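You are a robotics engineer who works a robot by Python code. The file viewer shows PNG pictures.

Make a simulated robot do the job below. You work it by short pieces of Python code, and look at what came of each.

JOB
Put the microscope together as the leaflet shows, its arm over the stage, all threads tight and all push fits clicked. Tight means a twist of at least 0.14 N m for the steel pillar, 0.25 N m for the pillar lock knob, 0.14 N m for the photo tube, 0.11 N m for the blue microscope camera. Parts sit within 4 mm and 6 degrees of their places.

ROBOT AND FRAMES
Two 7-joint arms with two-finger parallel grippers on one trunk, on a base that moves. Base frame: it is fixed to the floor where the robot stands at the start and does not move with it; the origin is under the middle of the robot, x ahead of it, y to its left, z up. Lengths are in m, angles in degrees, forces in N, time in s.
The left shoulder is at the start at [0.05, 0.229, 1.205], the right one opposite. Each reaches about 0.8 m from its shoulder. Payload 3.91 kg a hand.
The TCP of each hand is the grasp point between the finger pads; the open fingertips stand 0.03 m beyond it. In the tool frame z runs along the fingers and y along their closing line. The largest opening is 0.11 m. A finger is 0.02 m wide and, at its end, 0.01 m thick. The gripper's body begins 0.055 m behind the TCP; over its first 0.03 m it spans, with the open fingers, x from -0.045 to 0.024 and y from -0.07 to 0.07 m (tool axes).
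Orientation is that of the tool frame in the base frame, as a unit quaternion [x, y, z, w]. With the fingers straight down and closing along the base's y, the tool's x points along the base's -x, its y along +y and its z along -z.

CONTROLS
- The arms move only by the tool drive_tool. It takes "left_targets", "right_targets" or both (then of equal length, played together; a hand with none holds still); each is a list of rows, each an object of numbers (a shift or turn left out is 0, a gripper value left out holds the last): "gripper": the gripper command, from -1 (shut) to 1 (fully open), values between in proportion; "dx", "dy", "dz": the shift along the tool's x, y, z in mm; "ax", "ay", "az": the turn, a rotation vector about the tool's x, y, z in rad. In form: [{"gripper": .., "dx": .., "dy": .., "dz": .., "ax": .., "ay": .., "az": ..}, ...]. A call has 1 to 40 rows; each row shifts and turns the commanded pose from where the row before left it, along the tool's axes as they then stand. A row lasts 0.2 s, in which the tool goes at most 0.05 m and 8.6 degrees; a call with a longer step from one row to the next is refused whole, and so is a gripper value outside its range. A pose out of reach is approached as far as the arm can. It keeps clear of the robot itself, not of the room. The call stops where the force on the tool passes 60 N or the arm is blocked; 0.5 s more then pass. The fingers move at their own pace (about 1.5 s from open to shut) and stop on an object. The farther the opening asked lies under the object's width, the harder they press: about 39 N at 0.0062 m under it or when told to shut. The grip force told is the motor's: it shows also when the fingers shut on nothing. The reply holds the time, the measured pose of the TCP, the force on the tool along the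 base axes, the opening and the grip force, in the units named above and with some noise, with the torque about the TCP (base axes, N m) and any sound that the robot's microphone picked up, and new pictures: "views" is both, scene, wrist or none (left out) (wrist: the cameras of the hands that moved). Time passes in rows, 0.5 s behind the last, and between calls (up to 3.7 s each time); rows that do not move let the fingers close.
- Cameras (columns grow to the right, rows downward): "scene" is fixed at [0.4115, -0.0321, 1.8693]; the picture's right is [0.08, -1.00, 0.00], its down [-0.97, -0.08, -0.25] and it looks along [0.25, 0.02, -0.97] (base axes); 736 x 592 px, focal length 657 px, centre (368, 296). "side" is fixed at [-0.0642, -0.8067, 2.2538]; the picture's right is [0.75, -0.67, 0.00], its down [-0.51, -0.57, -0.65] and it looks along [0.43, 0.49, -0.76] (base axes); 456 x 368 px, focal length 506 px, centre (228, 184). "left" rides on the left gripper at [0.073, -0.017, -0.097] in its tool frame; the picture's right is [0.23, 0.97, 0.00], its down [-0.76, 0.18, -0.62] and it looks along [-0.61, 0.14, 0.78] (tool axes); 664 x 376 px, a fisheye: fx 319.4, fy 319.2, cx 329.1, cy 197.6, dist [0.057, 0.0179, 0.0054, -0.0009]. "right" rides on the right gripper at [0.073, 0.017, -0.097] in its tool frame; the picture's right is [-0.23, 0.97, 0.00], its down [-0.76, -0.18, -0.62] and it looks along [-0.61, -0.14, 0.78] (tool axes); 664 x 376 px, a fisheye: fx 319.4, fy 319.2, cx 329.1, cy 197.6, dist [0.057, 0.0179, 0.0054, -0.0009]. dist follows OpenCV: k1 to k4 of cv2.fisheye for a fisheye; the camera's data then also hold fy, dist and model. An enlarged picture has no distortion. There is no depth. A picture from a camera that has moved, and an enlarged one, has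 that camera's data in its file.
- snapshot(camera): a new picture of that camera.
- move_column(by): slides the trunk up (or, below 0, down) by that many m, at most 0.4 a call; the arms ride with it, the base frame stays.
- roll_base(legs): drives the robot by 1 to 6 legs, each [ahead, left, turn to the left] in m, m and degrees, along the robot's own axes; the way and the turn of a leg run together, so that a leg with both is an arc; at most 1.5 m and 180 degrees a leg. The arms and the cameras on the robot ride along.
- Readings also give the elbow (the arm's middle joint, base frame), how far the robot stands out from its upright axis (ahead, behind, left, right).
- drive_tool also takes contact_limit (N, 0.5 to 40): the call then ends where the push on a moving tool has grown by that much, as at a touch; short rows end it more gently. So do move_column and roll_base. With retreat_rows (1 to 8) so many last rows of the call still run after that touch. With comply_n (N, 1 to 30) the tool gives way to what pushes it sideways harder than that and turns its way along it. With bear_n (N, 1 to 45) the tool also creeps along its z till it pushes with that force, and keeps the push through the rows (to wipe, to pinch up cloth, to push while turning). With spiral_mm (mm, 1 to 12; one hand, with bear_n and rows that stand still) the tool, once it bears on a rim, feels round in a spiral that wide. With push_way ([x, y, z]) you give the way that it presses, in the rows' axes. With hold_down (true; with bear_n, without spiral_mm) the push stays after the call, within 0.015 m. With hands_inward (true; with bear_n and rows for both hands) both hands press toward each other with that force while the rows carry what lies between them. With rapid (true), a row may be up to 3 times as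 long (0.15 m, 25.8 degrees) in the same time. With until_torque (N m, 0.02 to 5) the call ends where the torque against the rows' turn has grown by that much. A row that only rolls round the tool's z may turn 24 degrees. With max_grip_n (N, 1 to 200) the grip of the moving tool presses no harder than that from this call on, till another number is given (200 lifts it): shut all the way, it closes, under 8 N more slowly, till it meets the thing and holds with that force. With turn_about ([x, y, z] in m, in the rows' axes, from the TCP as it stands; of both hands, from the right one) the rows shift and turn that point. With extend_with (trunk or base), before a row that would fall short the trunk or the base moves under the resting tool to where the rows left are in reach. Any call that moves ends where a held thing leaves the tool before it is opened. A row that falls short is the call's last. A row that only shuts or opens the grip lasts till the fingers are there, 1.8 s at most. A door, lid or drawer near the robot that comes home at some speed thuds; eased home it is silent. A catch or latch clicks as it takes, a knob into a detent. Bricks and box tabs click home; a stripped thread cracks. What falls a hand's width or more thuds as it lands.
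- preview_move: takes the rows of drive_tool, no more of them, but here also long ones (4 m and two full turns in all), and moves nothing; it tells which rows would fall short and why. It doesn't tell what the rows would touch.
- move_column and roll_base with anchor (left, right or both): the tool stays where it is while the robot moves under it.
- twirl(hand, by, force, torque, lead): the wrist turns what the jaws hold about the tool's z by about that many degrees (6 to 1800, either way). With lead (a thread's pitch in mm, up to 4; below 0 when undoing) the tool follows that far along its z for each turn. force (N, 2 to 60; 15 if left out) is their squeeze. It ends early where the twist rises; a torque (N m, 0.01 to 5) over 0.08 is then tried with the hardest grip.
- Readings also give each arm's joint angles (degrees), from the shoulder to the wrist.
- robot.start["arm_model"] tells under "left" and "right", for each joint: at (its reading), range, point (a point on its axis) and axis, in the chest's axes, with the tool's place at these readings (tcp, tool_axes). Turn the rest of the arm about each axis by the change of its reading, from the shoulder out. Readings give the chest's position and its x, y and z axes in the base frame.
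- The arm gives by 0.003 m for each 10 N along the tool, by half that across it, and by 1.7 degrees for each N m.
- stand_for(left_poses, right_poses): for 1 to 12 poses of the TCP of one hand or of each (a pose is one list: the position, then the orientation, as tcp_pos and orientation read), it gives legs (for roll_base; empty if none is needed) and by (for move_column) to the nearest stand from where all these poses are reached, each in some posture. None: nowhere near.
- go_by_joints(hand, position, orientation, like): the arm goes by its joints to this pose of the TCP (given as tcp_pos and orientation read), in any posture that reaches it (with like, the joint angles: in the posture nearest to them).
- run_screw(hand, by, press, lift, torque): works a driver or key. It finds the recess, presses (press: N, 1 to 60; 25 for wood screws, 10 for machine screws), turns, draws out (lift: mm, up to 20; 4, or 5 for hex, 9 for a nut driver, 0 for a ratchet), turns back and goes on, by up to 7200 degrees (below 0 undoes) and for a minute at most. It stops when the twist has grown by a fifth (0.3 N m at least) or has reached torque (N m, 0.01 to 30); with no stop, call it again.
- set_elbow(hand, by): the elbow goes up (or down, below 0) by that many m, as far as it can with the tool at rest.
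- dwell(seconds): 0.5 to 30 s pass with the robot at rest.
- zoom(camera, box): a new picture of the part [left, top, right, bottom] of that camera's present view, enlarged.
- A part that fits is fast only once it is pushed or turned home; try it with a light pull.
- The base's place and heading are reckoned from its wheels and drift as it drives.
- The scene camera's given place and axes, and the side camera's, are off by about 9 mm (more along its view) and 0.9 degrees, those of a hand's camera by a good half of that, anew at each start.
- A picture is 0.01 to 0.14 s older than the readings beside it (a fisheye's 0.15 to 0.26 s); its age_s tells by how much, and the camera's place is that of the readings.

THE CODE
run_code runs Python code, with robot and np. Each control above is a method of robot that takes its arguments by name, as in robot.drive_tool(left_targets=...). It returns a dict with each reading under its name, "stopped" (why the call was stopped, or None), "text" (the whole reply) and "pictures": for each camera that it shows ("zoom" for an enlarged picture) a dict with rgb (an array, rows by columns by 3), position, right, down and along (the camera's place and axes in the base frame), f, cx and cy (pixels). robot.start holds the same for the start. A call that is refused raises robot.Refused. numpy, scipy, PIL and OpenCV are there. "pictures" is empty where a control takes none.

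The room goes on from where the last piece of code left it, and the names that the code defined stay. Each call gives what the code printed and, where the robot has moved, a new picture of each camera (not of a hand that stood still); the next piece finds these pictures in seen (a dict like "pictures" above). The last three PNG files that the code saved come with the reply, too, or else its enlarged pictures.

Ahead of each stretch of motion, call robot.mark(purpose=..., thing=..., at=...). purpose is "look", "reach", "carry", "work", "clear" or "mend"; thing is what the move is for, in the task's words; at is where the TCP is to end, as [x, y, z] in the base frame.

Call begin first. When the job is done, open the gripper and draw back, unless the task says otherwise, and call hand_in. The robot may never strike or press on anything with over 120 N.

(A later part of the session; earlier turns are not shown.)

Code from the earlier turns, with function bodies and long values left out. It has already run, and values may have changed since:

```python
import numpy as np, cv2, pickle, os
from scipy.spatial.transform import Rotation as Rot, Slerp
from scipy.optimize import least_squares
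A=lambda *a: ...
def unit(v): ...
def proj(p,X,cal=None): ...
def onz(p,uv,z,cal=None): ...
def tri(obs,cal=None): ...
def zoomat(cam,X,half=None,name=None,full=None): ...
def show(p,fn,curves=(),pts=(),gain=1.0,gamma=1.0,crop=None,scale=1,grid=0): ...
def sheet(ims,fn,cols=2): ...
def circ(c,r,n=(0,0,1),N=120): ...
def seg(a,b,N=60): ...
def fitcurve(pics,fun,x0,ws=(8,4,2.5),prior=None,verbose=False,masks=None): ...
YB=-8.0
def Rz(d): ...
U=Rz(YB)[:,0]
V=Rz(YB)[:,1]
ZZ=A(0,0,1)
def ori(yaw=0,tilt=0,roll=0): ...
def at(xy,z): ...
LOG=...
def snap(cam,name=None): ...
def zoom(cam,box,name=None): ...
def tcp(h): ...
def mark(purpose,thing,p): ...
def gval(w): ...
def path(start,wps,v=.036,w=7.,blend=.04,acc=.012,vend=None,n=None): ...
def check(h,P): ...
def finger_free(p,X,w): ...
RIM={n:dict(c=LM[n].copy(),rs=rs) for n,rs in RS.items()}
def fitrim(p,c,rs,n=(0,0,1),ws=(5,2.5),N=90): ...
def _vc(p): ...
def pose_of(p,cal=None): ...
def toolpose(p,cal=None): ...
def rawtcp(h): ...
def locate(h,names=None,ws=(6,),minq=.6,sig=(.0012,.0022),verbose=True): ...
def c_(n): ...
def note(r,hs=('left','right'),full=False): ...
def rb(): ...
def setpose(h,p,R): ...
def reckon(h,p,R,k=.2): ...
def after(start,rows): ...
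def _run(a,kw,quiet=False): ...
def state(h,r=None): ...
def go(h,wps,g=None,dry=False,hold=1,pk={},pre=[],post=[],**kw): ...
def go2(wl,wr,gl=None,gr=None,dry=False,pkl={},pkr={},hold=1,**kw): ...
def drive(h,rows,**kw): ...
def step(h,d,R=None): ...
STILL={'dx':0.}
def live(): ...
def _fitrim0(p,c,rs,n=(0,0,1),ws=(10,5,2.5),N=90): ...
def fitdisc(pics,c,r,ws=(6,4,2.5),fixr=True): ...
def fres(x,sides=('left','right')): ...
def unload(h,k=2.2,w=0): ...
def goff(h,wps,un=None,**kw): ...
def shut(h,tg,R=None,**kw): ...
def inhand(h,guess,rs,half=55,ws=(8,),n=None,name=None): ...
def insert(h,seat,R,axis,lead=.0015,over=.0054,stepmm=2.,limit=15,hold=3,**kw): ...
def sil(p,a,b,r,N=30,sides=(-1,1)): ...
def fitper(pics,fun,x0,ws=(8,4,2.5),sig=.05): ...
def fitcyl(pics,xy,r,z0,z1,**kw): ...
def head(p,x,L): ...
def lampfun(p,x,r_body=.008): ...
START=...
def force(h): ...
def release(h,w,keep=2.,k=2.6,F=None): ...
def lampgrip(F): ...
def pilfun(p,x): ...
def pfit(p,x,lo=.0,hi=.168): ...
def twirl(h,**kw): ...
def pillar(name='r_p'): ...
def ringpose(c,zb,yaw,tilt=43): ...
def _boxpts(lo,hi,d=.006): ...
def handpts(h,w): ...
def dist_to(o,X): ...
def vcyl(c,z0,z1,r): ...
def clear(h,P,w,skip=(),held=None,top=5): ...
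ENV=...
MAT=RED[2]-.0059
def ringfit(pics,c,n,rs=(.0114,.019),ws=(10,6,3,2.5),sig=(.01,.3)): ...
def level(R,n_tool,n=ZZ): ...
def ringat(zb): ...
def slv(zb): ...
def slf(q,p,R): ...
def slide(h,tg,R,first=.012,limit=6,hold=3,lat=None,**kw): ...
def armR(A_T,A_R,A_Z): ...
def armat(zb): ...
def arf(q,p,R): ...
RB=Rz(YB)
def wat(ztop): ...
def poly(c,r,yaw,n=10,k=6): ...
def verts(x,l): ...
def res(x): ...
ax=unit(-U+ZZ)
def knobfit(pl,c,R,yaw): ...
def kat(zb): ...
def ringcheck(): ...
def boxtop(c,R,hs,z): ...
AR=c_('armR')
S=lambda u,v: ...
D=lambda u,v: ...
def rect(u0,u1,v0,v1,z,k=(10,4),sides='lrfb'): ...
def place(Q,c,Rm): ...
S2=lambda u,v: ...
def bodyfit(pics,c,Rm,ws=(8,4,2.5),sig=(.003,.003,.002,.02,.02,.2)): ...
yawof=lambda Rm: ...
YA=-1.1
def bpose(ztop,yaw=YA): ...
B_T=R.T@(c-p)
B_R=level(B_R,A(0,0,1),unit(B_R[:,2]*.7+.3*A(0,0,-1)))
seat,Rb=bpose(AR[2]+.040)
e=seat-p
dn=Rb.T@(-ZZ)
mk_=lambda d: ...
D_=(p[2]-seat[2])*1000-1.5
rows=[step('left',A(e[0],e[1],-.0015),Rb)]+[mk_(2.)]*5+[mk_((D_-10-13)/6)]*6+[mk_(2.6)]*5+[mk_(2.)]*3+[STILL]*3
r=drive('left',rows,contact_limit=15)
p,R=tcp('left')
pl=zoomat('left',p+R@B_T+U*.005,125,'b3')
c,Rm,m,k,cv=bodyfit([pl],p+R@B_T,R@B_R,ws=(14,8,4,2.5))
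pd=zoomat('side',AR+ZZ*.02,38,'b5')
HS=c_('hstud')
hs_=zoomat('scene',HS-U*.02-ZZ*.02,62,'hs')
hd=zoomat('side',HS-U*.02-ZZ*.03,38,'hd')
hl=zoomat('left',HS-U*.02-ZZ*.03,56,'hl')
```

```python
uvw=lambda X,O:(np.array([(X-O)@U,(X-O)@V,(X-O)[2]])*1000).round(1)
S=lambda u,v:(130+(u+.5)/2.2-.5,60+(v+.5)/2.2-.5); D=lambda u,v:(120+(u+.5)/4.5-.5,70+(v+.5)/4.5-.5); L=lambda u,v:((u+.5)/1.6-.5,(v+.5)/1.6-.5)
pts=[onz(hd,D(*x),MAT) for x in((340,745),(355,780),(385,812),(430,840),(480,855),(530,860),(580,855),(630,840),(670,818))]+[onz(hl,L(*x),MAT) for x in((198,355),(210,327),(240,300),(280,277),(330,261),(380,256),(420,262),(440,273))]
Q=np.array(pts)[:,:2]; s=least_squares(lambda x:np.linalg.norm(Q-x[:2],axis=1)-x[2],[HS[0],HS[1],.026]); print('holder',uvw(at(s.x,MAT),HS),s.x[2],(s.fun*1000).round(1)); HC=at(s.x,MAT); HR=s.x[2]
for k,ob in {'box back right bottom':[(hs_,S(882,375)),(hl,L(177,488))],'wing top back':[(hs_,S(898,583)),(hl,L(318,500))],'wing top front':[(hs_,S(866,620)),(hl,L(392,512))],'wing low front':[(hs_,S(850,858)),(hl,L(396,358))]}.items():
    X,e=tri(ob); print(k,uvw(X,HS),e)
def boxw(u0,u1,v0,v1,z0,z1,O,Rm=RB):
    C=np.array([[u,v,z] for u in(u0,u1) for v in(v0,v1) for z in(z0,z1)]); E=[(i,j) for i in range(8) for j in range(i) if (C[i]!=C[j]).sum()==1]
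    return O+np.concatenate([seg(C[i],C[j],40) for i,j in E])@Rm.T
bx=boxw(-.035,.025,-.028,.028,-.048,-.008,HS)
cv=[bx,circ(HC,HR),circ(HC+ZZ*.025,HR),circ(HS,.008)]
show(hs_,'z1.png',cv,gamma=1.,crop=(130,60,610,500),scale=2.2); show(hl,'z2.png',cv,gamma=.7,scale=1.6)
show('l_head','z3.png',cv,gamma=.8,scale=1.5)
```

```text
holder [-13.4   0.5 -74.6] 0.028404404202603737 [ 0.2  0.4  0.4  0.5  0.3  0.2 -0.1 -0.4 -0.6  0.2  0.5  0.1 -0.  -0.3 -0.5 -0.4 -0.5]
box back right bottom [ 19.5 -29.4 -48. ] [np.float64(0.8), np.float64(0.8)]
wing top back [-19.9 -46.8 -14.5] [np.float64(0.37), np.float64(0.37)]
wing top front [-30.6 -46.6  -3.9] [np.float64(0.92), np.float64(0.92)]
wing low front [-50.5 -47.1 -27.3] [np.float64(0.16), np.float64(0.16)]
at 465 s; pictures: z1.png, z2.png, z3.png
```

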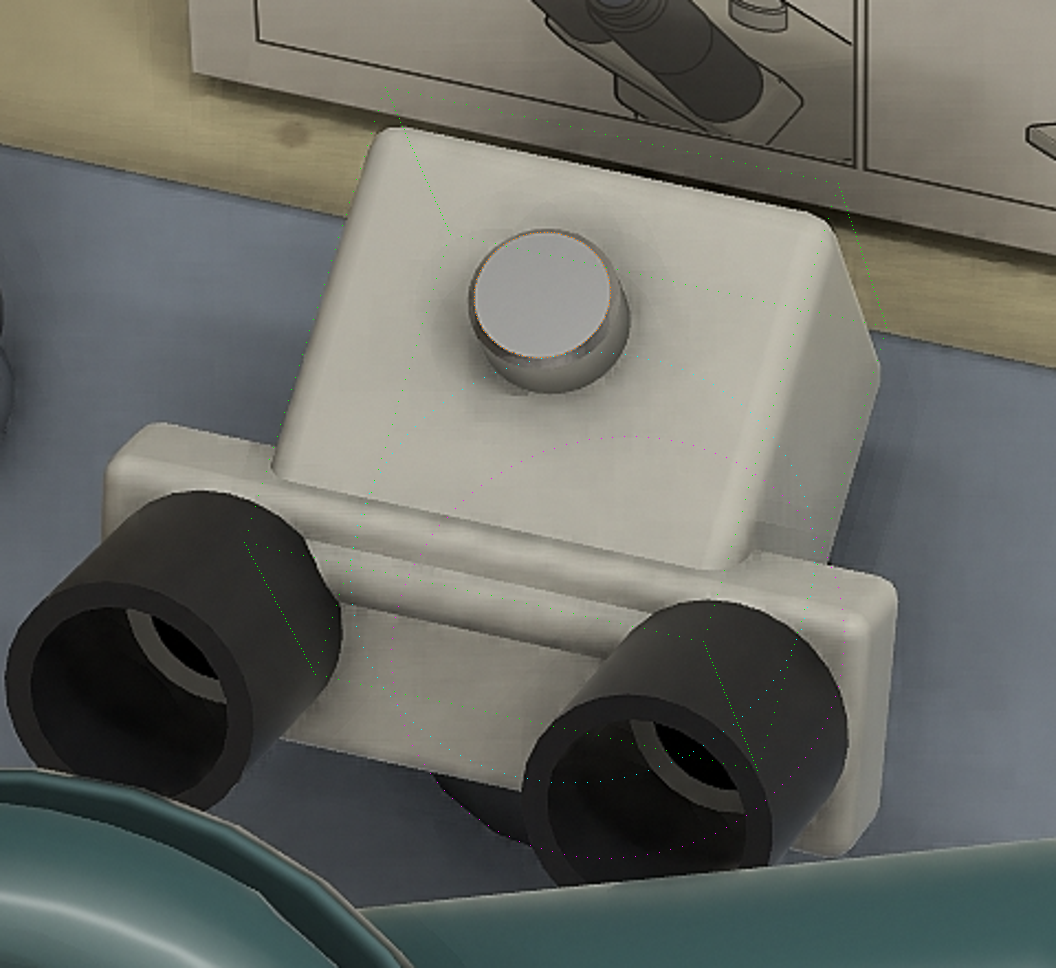

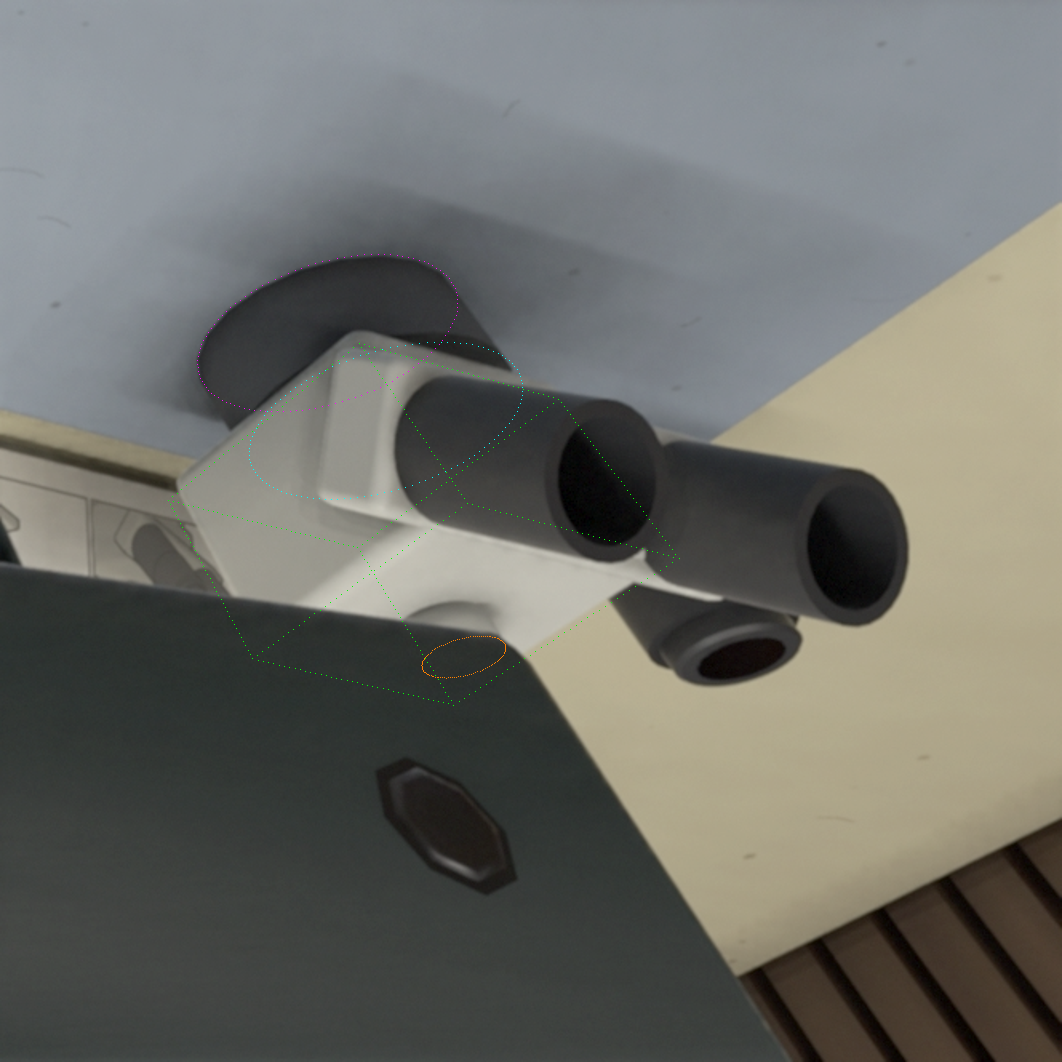

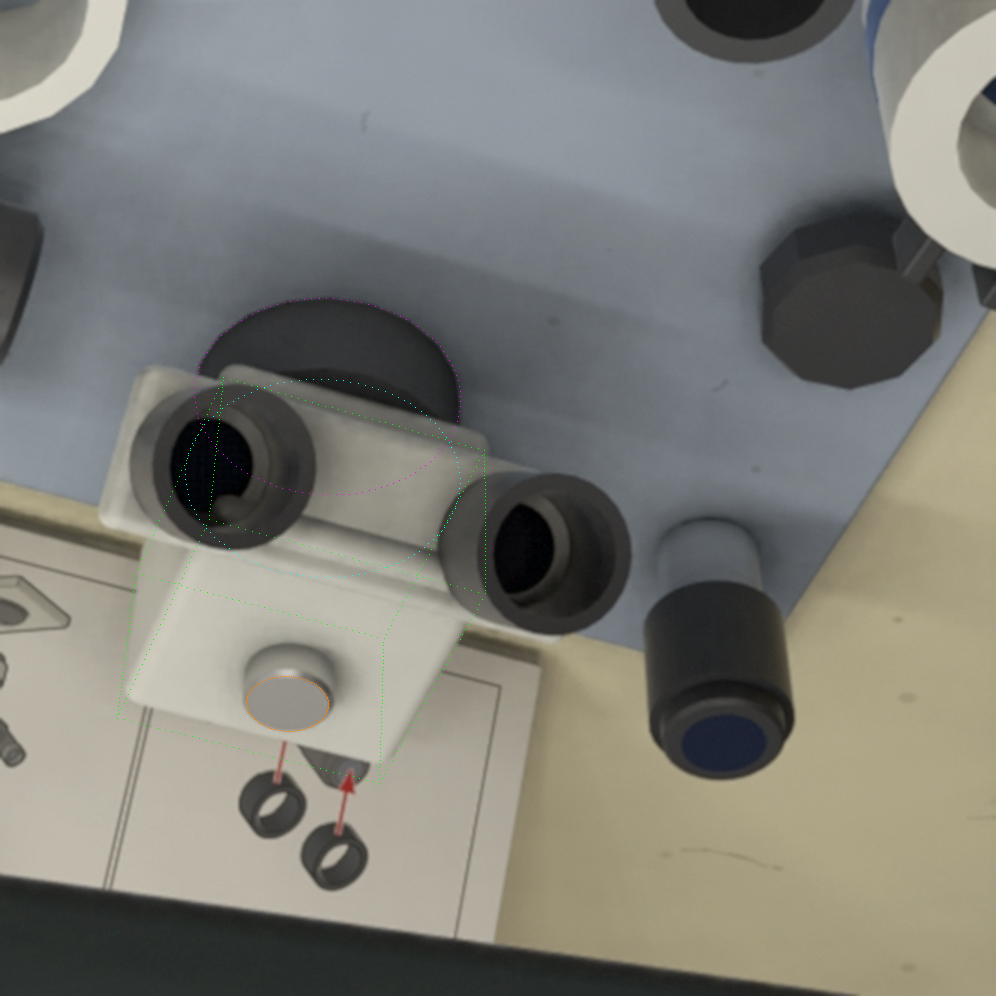

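```python
ENV['bodyP']=vcyl(AR,AR[2]-.045,AR[2]+.040,.029); ENV['tabs']=('box',AR+U*.034+ZZ*.02,RB,(.007,.0105,.02))
ENV['head']=('box',HS-U*.010-ZZ*.028,RB,(.030,.028,.020)); ENV['hstud']=vcyl(HS,HS[2]-.008,HS[2],.009)
R45=RB@Rot.from_euler('y',-45,degrees=True).as_matrix()
ENV['headP']=('box',HS-U*.0352-ZZ*.0209,R45,(.0155,.047,.007))
gh=HS-U*.005-ZZ*.007; RH=ori(0)
pre,p,R=release('left',.074)
wps=[(p+A(0,0,.04),R),(at(p+V*.10+U*.02,p[2]+.04),R),(at(gh,1.03),RH),(gh+A(0,0,.028),RH)]
pk=dict(blend=[.015,.06,.05],vend=.008)
P=path(START['left'],wps,**pk); print(len(P),clear('left',P,.074,top=7)); print(check('left',P)); print(clear('left',[P[-1],(gh,RH)],.074,top=6),clear('left',[(gh,RH)],.056,top=3,skip=('head',)))
```

```text
20 clear: headP 7 (finger@19), bodyP 8 (finger@0), head 9 (finger@19), armR 14 (finger@0), tubeR 17 (finger@19), tubeL 17 (finger@19), tabs 17 (finger@4.5)
model: margin 17 err 0.0 elbow z>=1.19 q=[  86.   40.  -95.   65.  -89.   82. -155.]
clear: headP 5 (finger@0.5), head 9 (finger@0.5), tubeR 17 (finger@0), tubeL 17 (finger@0), epB 28 (finger@1), hstud 28 (finger@0) clear: headP 5 (finger@0), tubeR 17 (finger@0), tubeL 17 (finger@0)
at 465 s; pictures: none, as the robot has not moved
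```

```python
mark('reach','head',gh)
r=go('left',wps,pre=pre,hold=4,pk=pk)
o=locate('left',[n for n in live() if n!='armR'],ws=(8,))
bx=boxw(-.040,.020,-.028,.028,-.048,-.008,HS)
pl=zoomat('left',HS-U*.025-ZZ*.01,120,'h1')
show(pl,'z1.png',[bx,circ(HS,.008),circ(c_('tubeL'),.0149,ax),circ(c_('tubeR'),.0149,ax)],gamma=.8,scale=1.4)
BT=AR+ZZ*.040
pa=zoomat('scene',BT+U*.01,62,'bp_s'); pb=zoomat('side',BT,38,'bp_d')
c,Rm,m,k,cv=bodyfit([pa,pb],BT,Rz(YB+YA),ws=(8,4,2.5)); print('body on arm',uvw(c,AR),Rm[:,2],yawof(Rm),m,k)
show(pa,'z2.png',[cv,circ(AR,.0327)],scale=1.4); show(pb,'z3.png',[cv,circ(AR,.0327)],scale=2)
```

```text
t=470.6 left p=[0.8169 0.2013 0.9558] raw-p=[-1.1  2.   0.2] rd-p=[-0.4  2.  -0.3] z=[ 0.001 -0.001 -1.   ] F=[0.6, -1.0, -0.7] T=[-0.01, 0.02, 0.02] open=0.0738 grip=0.1 q=[84, 40, -90, 66, -93, 84, -155] {'mean force': [0.35, -0.09, -0.11]}
located left by ['epB', 'hstud', 'tubeL', 'tubeR'] res mm [0.03 0.03 0.02 0.05] tcp [0.8169 0.2023 0.9547] shift [ 1.  -1.  -1.3] rot [-0.04 -0.   -0.  ]
body on arm [-0.3  0.1 39.8] [-0.0032  0.0003  1.    ] -1.277779877939686 0.31 578
at 471 s; pictures: scene, left, side, z1.png, z2.png, z3.png
```

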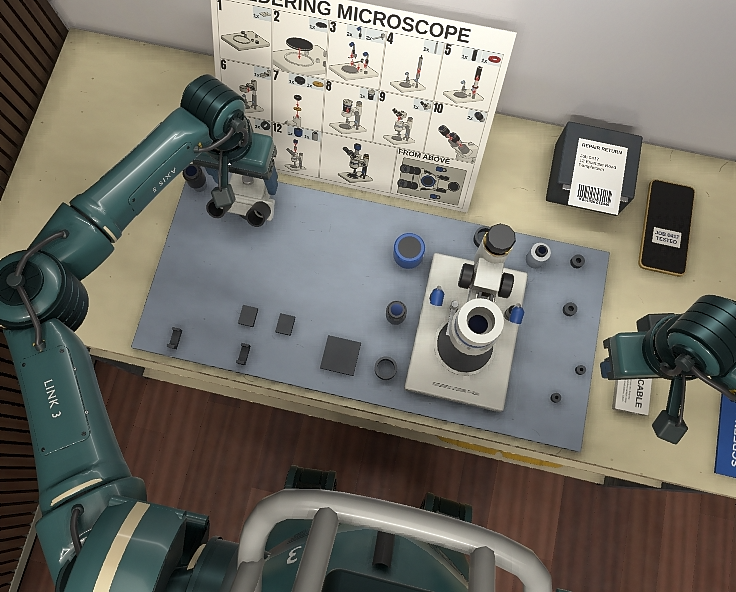

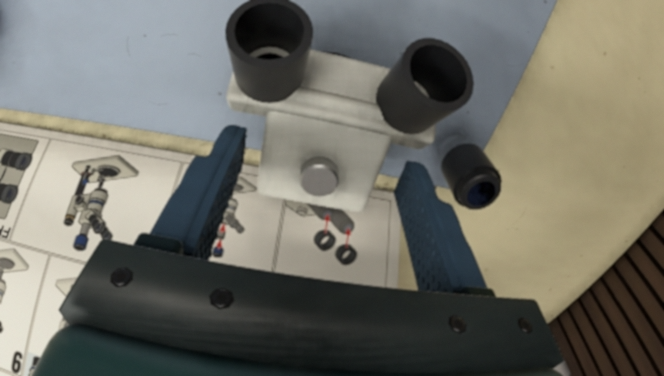

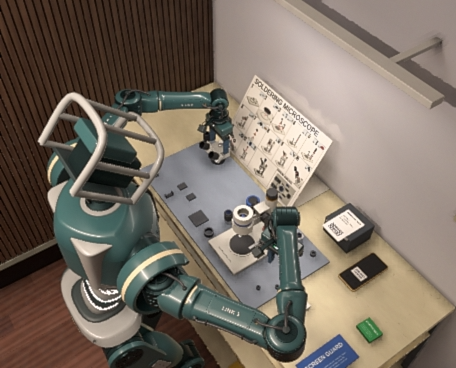

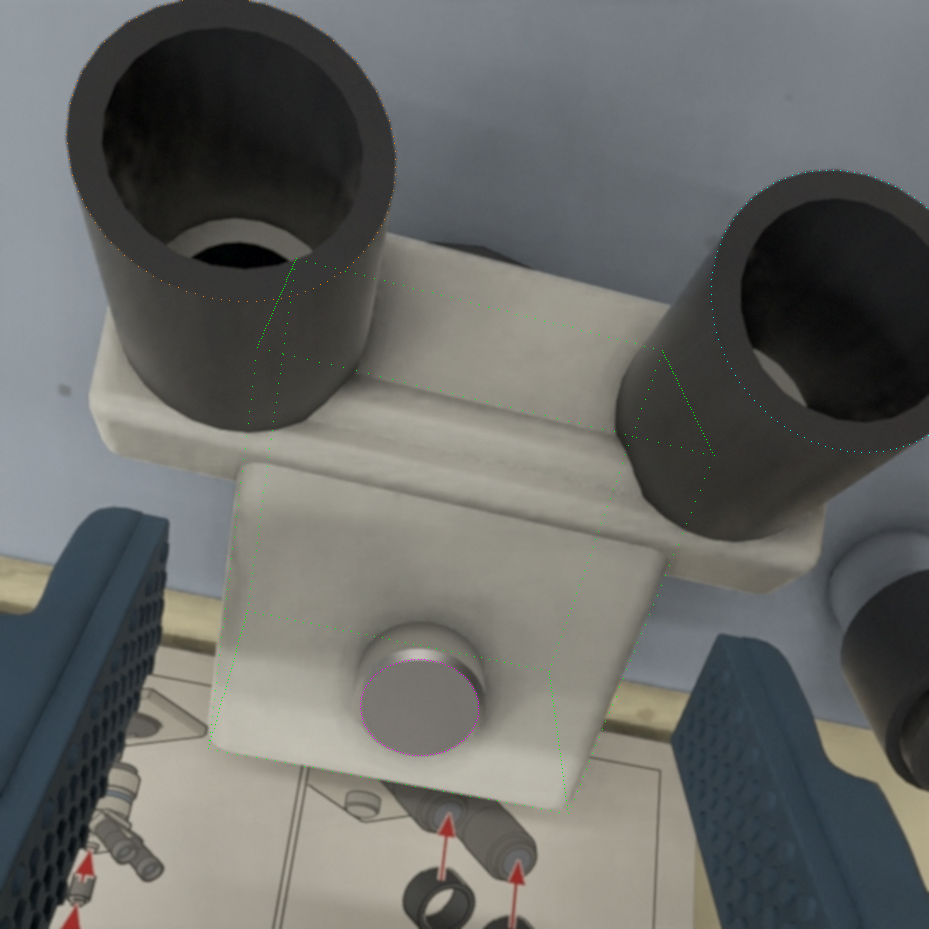

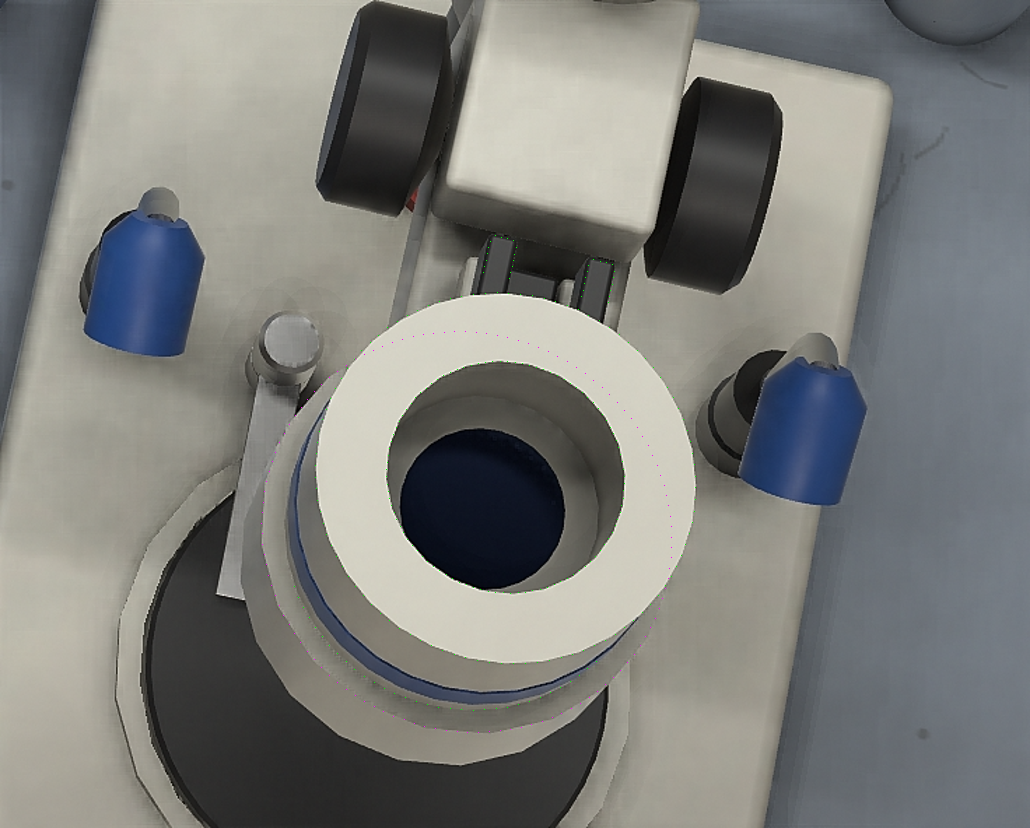

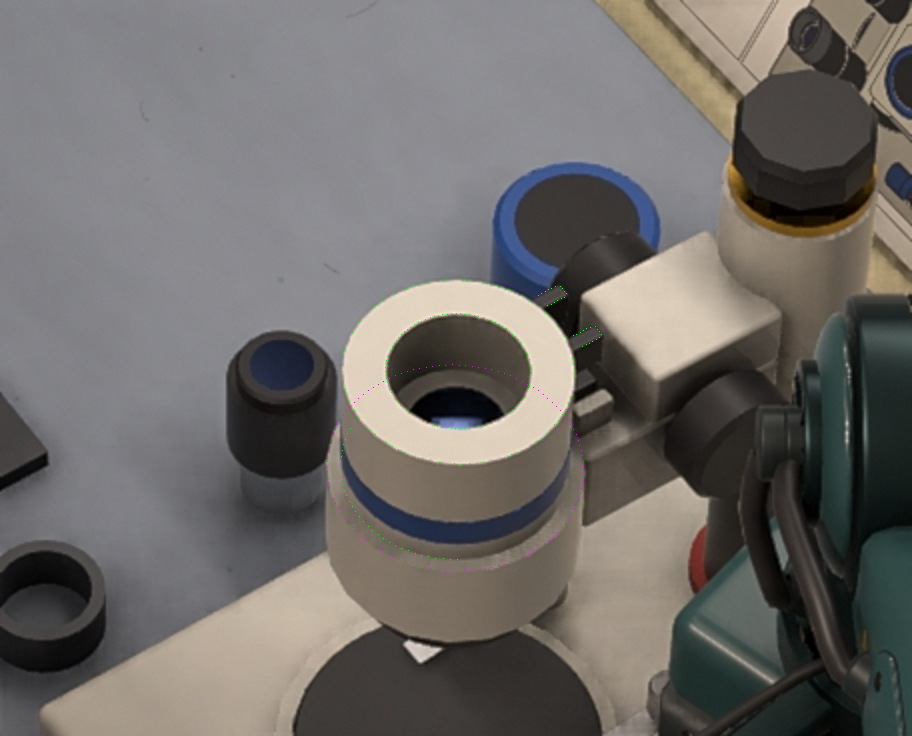

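```python
BT=c.copy(); YBD=yawof(Rm); RIM['bodyP']=dict(c=BT,rs=[.0181,.029]); RIM['armR']['gone']=True
dT=c_('tubeL')-c_('tubeR'); YH=np.degrees(np.arctan2(-dT[0],dT[1]))-YB; RHd=Rz(YB+YH); print(YH)
TL=RHd.T@(c_('tubeL')-HS); TR=RHd.T@(c_('tubeR')-HS); print(TL,TR); AXH=unit([-1,0,1])
def ringpts(c,r,n=(0,0,1),N=90): P=circ(c,r,n,N); return P,np.roll(P,-1,0)
HEAD=[ringpts(A(0,0,0),.008)]+[ringpts(t,r_,AXH) for t in(TL,TR) for r_ in(.0117,.0149)]
def modelfit(M,pics,c,Rm,ws=(8,4,2.5),sig=(.003,.003,.003,.03,.03,.05)):
    fun=lambda x:place(M,x[:3],Rot.from_rotvec(x[3:]).as_matrix()@Rm)
    x0=np.r_[c,0,0,0]; x,m,k,E=fitcurve(pics,fun,x0,ws,lambda x:(x-x0)/A(sig)); return x[:3],Rot.from_rotvec(x[3:]).as_matrix()@Rm,round(m,2),k,fun(x)[0]
def headpics(h,c,Rm): return [zoomat(h,c+Rm@t,hf) for t,hf in((A(0,0,0),56),(TL,75),(TR,75))]
r=go('left',[(gh,RH)],g=.066,hold=1,pk=dict(v=.014,acc=.005),post=[dict(gripper=gval(.046)),STILL,STILL,STILL])
p,R=tcp('left'); pp=headpics('left',HS,RHd)
c,Rm,m,k,cv=modelfit(HEAD,pp,HS,RHd,ws=(16,8,4,2.5)); print('head',c-HS,Rm[:,2],yawof(Rm),m,k)
H_T=R.T@(c-p); H_R=R.T@Rm; print(H_T,H_R)
sheet([show(q,None,[cv],gamma=.6) for q in pp],'z1.png',3)
```

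```text
0.028299182287182312
[-0.062   0.0311  0.0049] [-0.062  -0.0309  0.005 ]
t=472.9 left p=[0.817  0.2009 0.928 ] raw-p=[-0.7  0.4  0.7] rd-p=[-1.8  0.8  0.1] z=[-0.001  0.005 -1.   ] F=[-0.1, 2.4, -0.3] T=[-0.01, -0.01, 0.0] open=0.0578 grip=38.7 q=[81, 39, -91, 64, -94, 81, -155] {'mean force': [-0.22, 1.53, -0.03]}
head [ 0.0001 -0.      0.0001] [0.002  0.0013 1.    ] -0.0034593154394482184 0.59 439
[-0.0052 -0.     -0.0069] [[-1.      0.0004 -0.0001]
 [ 0.0004  1.      0.0064]
 [ 0.0001  0.0064 -1.    ]]
at 473 s; pictures: scene, left, side, z1.png
```

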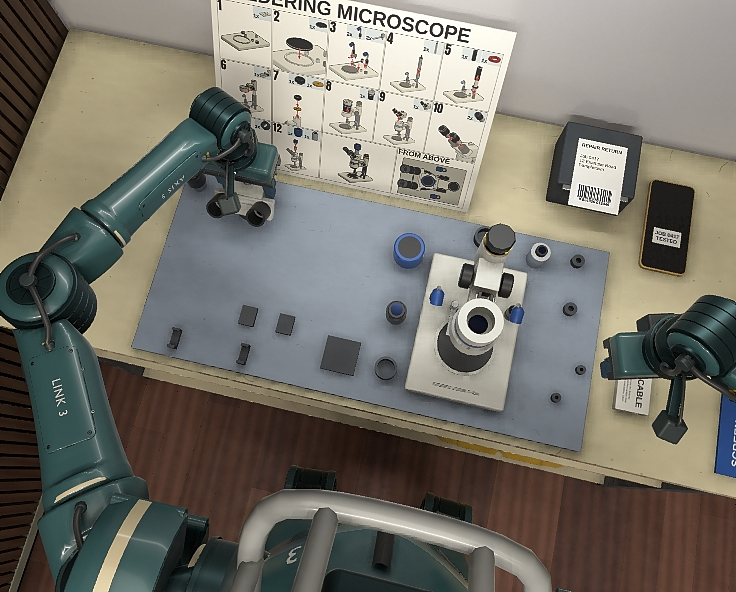

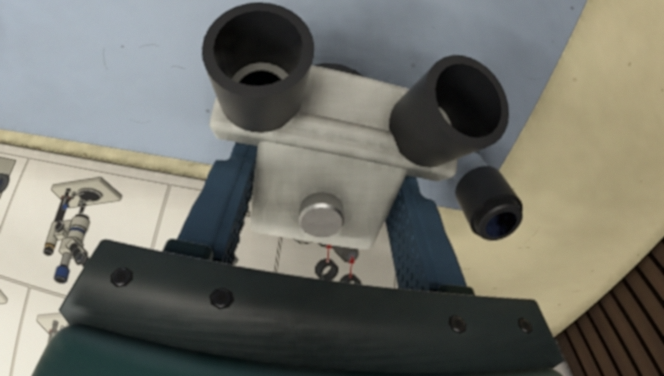

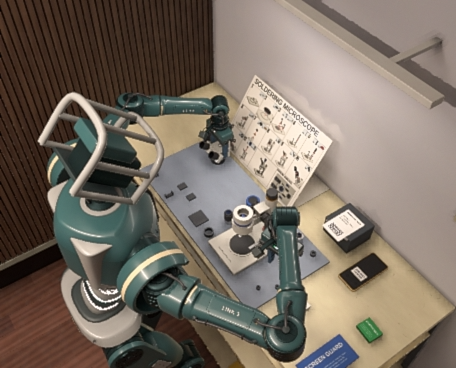

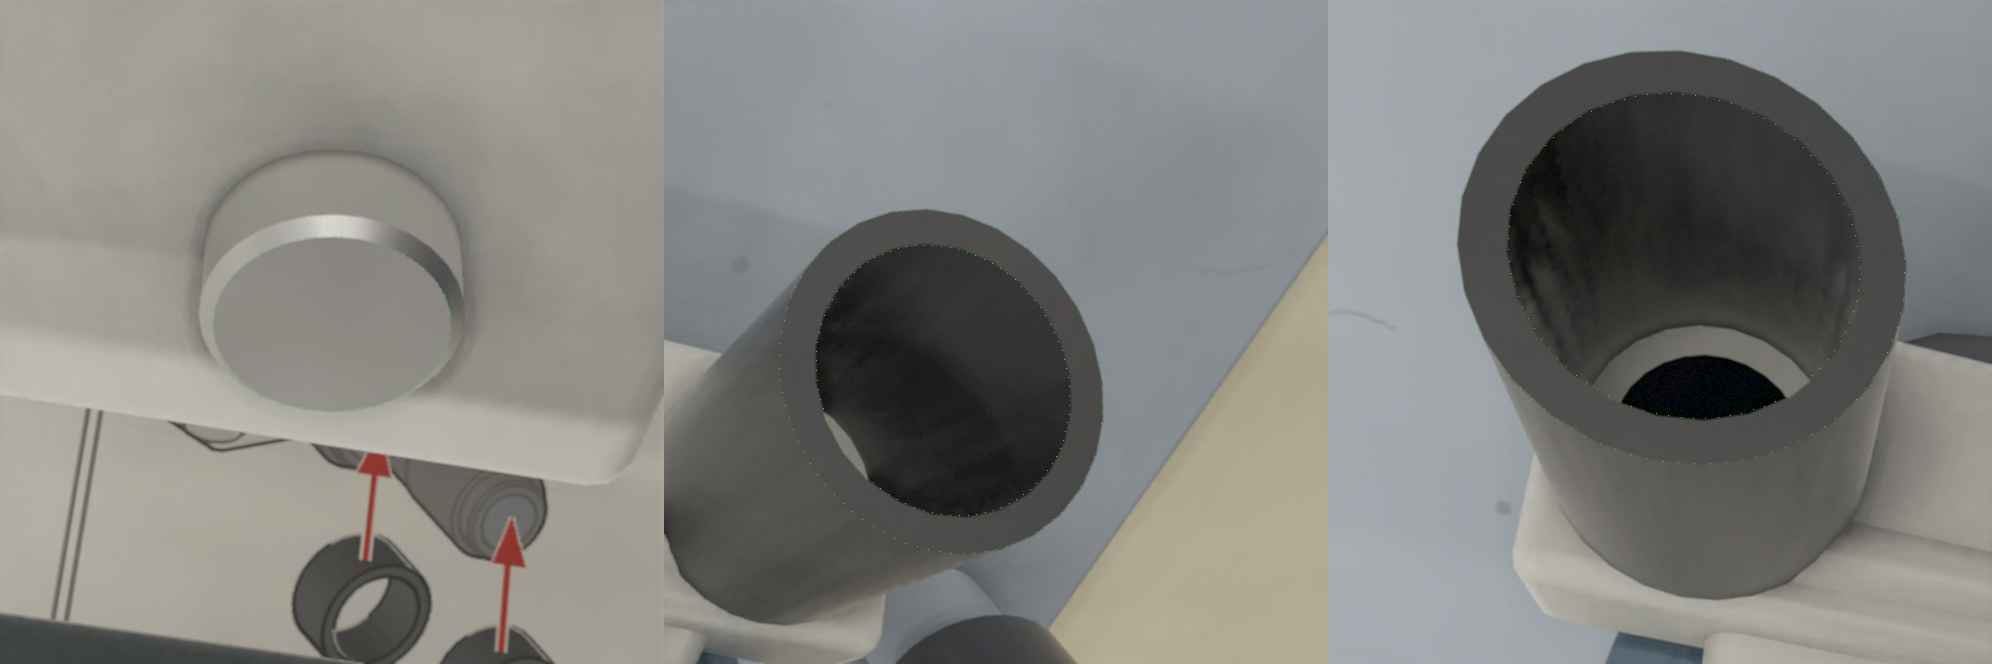

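```python
for n_ in('hstud','tubeL','tubeR'): RIM[n_]['gone']=True
for n_ in('head','hstud','headP','tubeL','tubeR'): ENV.pop(n_,None)
ENV['hholder']=vcyl(HC,MAT,MAT+.026,.029)
SP=A(-.0135,0,0)
def hpose(zs,yaw=None):
    Rm=Rz(YB+(YBD if yaw is None else yaw)); Rt=Rm@H_R.T; return at(BT,zs)-Rm@SP-Rt@H_T,Rt
hv,Rh=hpose(BT[2]+.0746+.008)
p,R=tcp('left')
wps=[(p+A(0,0,.07),R),(at(hv+V*.14+U*.02,hv[2]+.018),Rh),(hv+A(0,0,.012),Rh),(hv,Rh)]
pk=dict(blend=[.035,.06,.012],vend=.006,acc=.009)
hp=np.concatenate([circ(SP+A(0,0,-.0746),.018),_boxpts((-.045,-.029,-.048),(.02,.029,-.008)),_boxpts((-.05,-.047,-.036),(-.02,.047,-.004)),circ(TL,.015,AXH),circ(TR,.015,AXH)])
held=H_T+hp@H_R.T
P=path(tcp('left'),wps,**pk); print(len(P),clear('left',P,.058,held=held,top=7,skip=('hholder','mat'))); print(check('left',P)); print([((q[0]-p)*1000).round(1) for q in P[:5]])
mark('carry','head',hpose(BT[2]+.048)[0])
r=go('left',wps,hold=4,pk=pk)
o=locate('left',[n for n in live() if n!='bodyP'],ws=(8,))
p,R=tcp('left'); pp=headpics('left',p+R@H_T,R@H_R)
c,Rm,m,k,cv=modelfit(HEAD,pp,p+R@H_T,R@H_R,ws=(16,8,4,2.5)); print('head',uvw(c,BT),Rm[:,2],yawof(Rm),m,k,'tool',R.T@(c-p))
sp=c+Rm@(SP+A(0,0,-.07)); cvs=[circ(BT,.029),circ(BT,.0181),circ(sp,.018),cv]
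pd=zoomat('side',BT+ZZ*.03,38,'h_d'); ps=zoomat('scene',BT+ZZ*.02,62,'h_s')
show(pd,'z1.png',cvs,scale=2); show(ps,'z2.png',cvs,scale=1.3); show(snap('right'),'z3.png',cvs,scale=1.6)
```

```text
21 clear: bodyP 8 (held@20), tabs 12 (held@20), armB 26 (held@20), epB 35 (finger@0), leaflet 39 (held@0), armK 42 (held@20), armR 47 (held@20)
model: margin 17 err 0.0 elbow z>=1.17 q=[ 114.    1. -100.   82.  -65.   86. -104.]
[array([0., 0., 0.]), array([0. , 0. , 4.4]), array([ 0. ,  0. , 17.5]), array([-0.1, -0.1, 39.3]), array([-4.8, -6.1, 65.3])]
t=477.8 left p=[ 0.6109 -0.1496  1.1212] raw-p=[-1.   0.5 -0.9] rd-p=[ 0.5 -0.5 -0.1] z=[ 0.002  0.003 -1.   ] F=[-0.4, 0.3, -3.3] T=[-0.01, -0.02, 0.0] open=0.0577 grip=38.6 q=[102, 2, -85, 82, -79, 97, -100] {'mean force': [-0.1, 0.01, -3.86]}
located left by ['cupA', 'clip2h'] res mm [0.02 0.02] tcp [ 0.6102 -0.1496  1.1212] shift [ 0.3 -0.5  0.9] rot [-0.03 -0.02 -0.08]
head [12.2 -0.6 83. ] [-0.003   0.0175  0.9998] -1.6933898642296867 1.31 125 tool [-0.0049 -0.0004 -0.0076]
at 478 s; pictures: scene, left, side, z1.png, z2.png, z3.png
```

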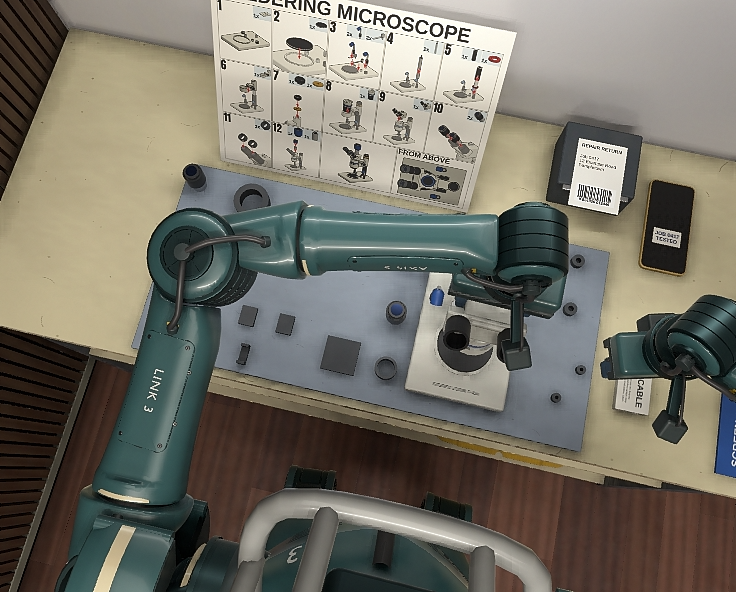

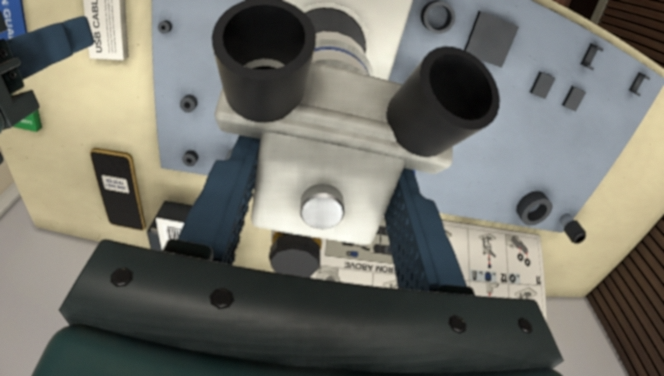

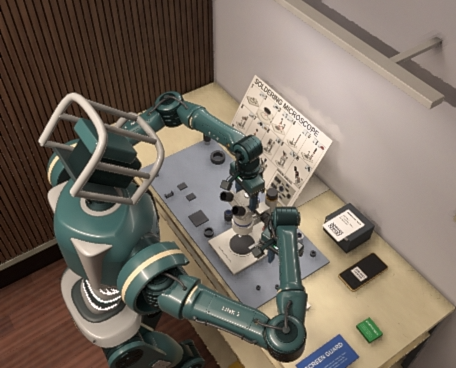

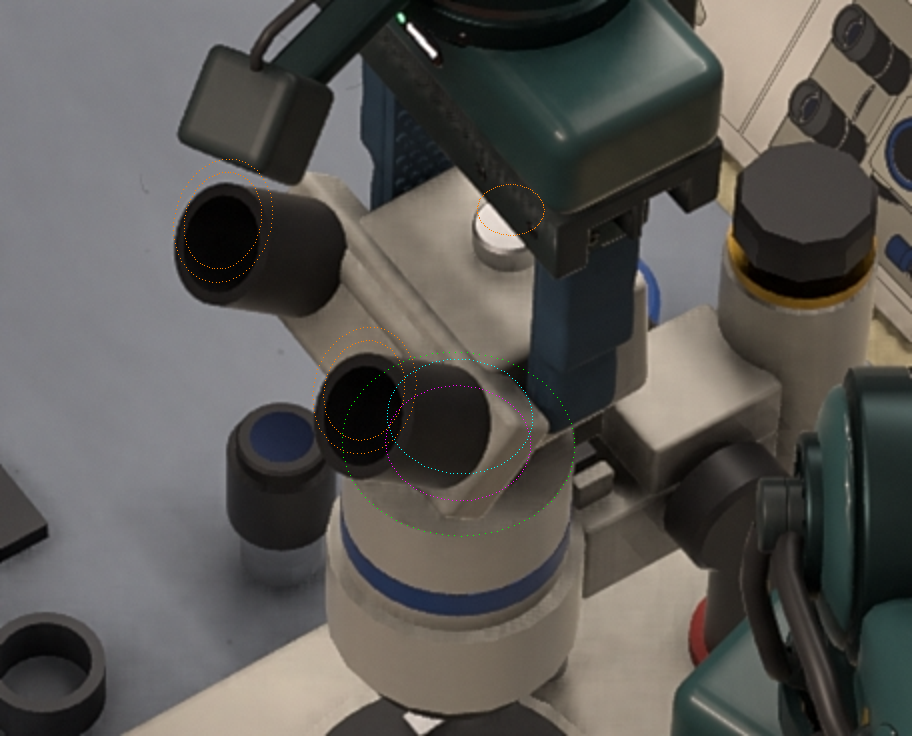

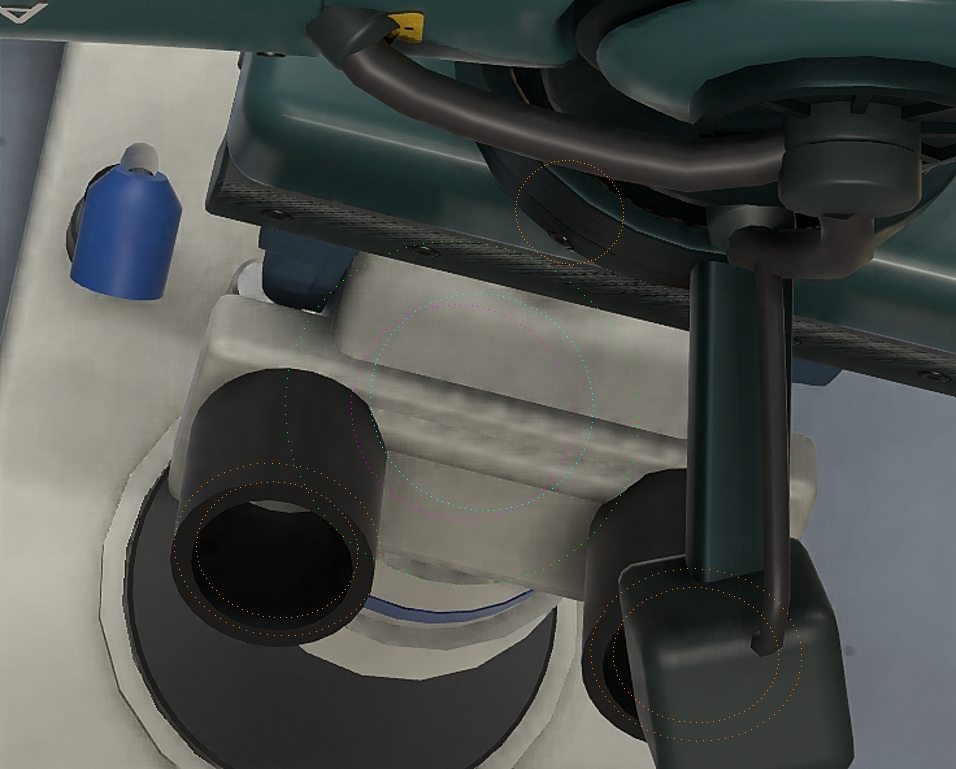

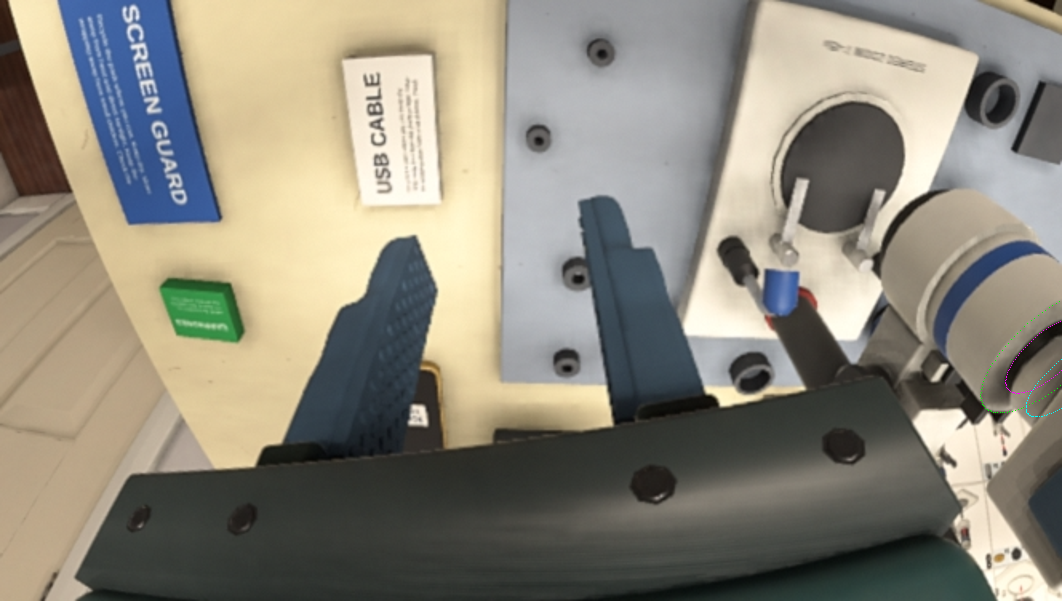

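```python
fl=snap('left')
S1=lambda u,v:((u+.5)/2-.5,(v+.5)/2-.5); S2=lambda u,v:((u+.5)/1.3-.5,(v+.5)/1.3-.5)
obs=[(fl,A(0,0,0),(322.5,208)),(fl,TR,(263,43)),(fl,TL,(459,87)),(pd,TL,S1(219,244)),(pd,TR,S1(361,415)),(ps,TL,S2(273,566))]
c0=p+R@H_T; R0_=R@H_R
s=least_squares(lambda x:np.concatenate([(proj(q,x[:3]+Rot.from_rotvec(x[3:]).as_matrix()@R0_@t)-uv) for q,t,uv in obs]),np.r_[c0,0,0,0],x_scale=1e-3); print(s.x[:3]-c0,np.degrees(s.x[3:]),s.fun.round(1))
c1=s.x[:3]; R1=Rot.from_rotvec(s.x[3:]).as_matrix()@R0_
pp=headpics('left',c1,R1)
c,Rm,m,k,cv=modelfit(HEAD,pp,c1,R1,ws=(20,12,8,4,2.5)); print('head',uvw(c,BT),Rm[:,2],yawof(Rm),m,k,'tool',R.T@(c-p),np.degrees(Rot.from_matrix((R.T@Rm)@H_R.T).as_rotvec()))
sheet([show(q,None,[cv],gamma=.6) for q in pp],'z1.png',3)
sp=c+Rm@(SP+A(0,0,-.07)); cvs=[circ(BT,.029),circ(BT,.0181),circ(sp,.018,Rm[:,2]),cv]
pr=zoom('right',[544,170,664,290],'h_r'); show(pr,'z2.png',cvs,scale=1.5,gamma=.8); show(pd,'z3.png',cvs,scale=2)
```

```text
[-0.0003  0.0005 -0.0088] [-0.4571  0.5563  0.85  ] [ 0.5  0.  -1.1 -2.3  1.   0.1  1.5  0.8  3.  -0.7 -1.1 -0.3]
head [11.3 -0.2 78.3] [-0.0671  0.0125  0.9977] -1.4389849012353153 0.57 441 tool [-0.004  -0.0001 -0.0029] [-0.1751 -3.7828 -0.0371]
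at 478 s; pictures: z1.png, z2.png, z3.png
```

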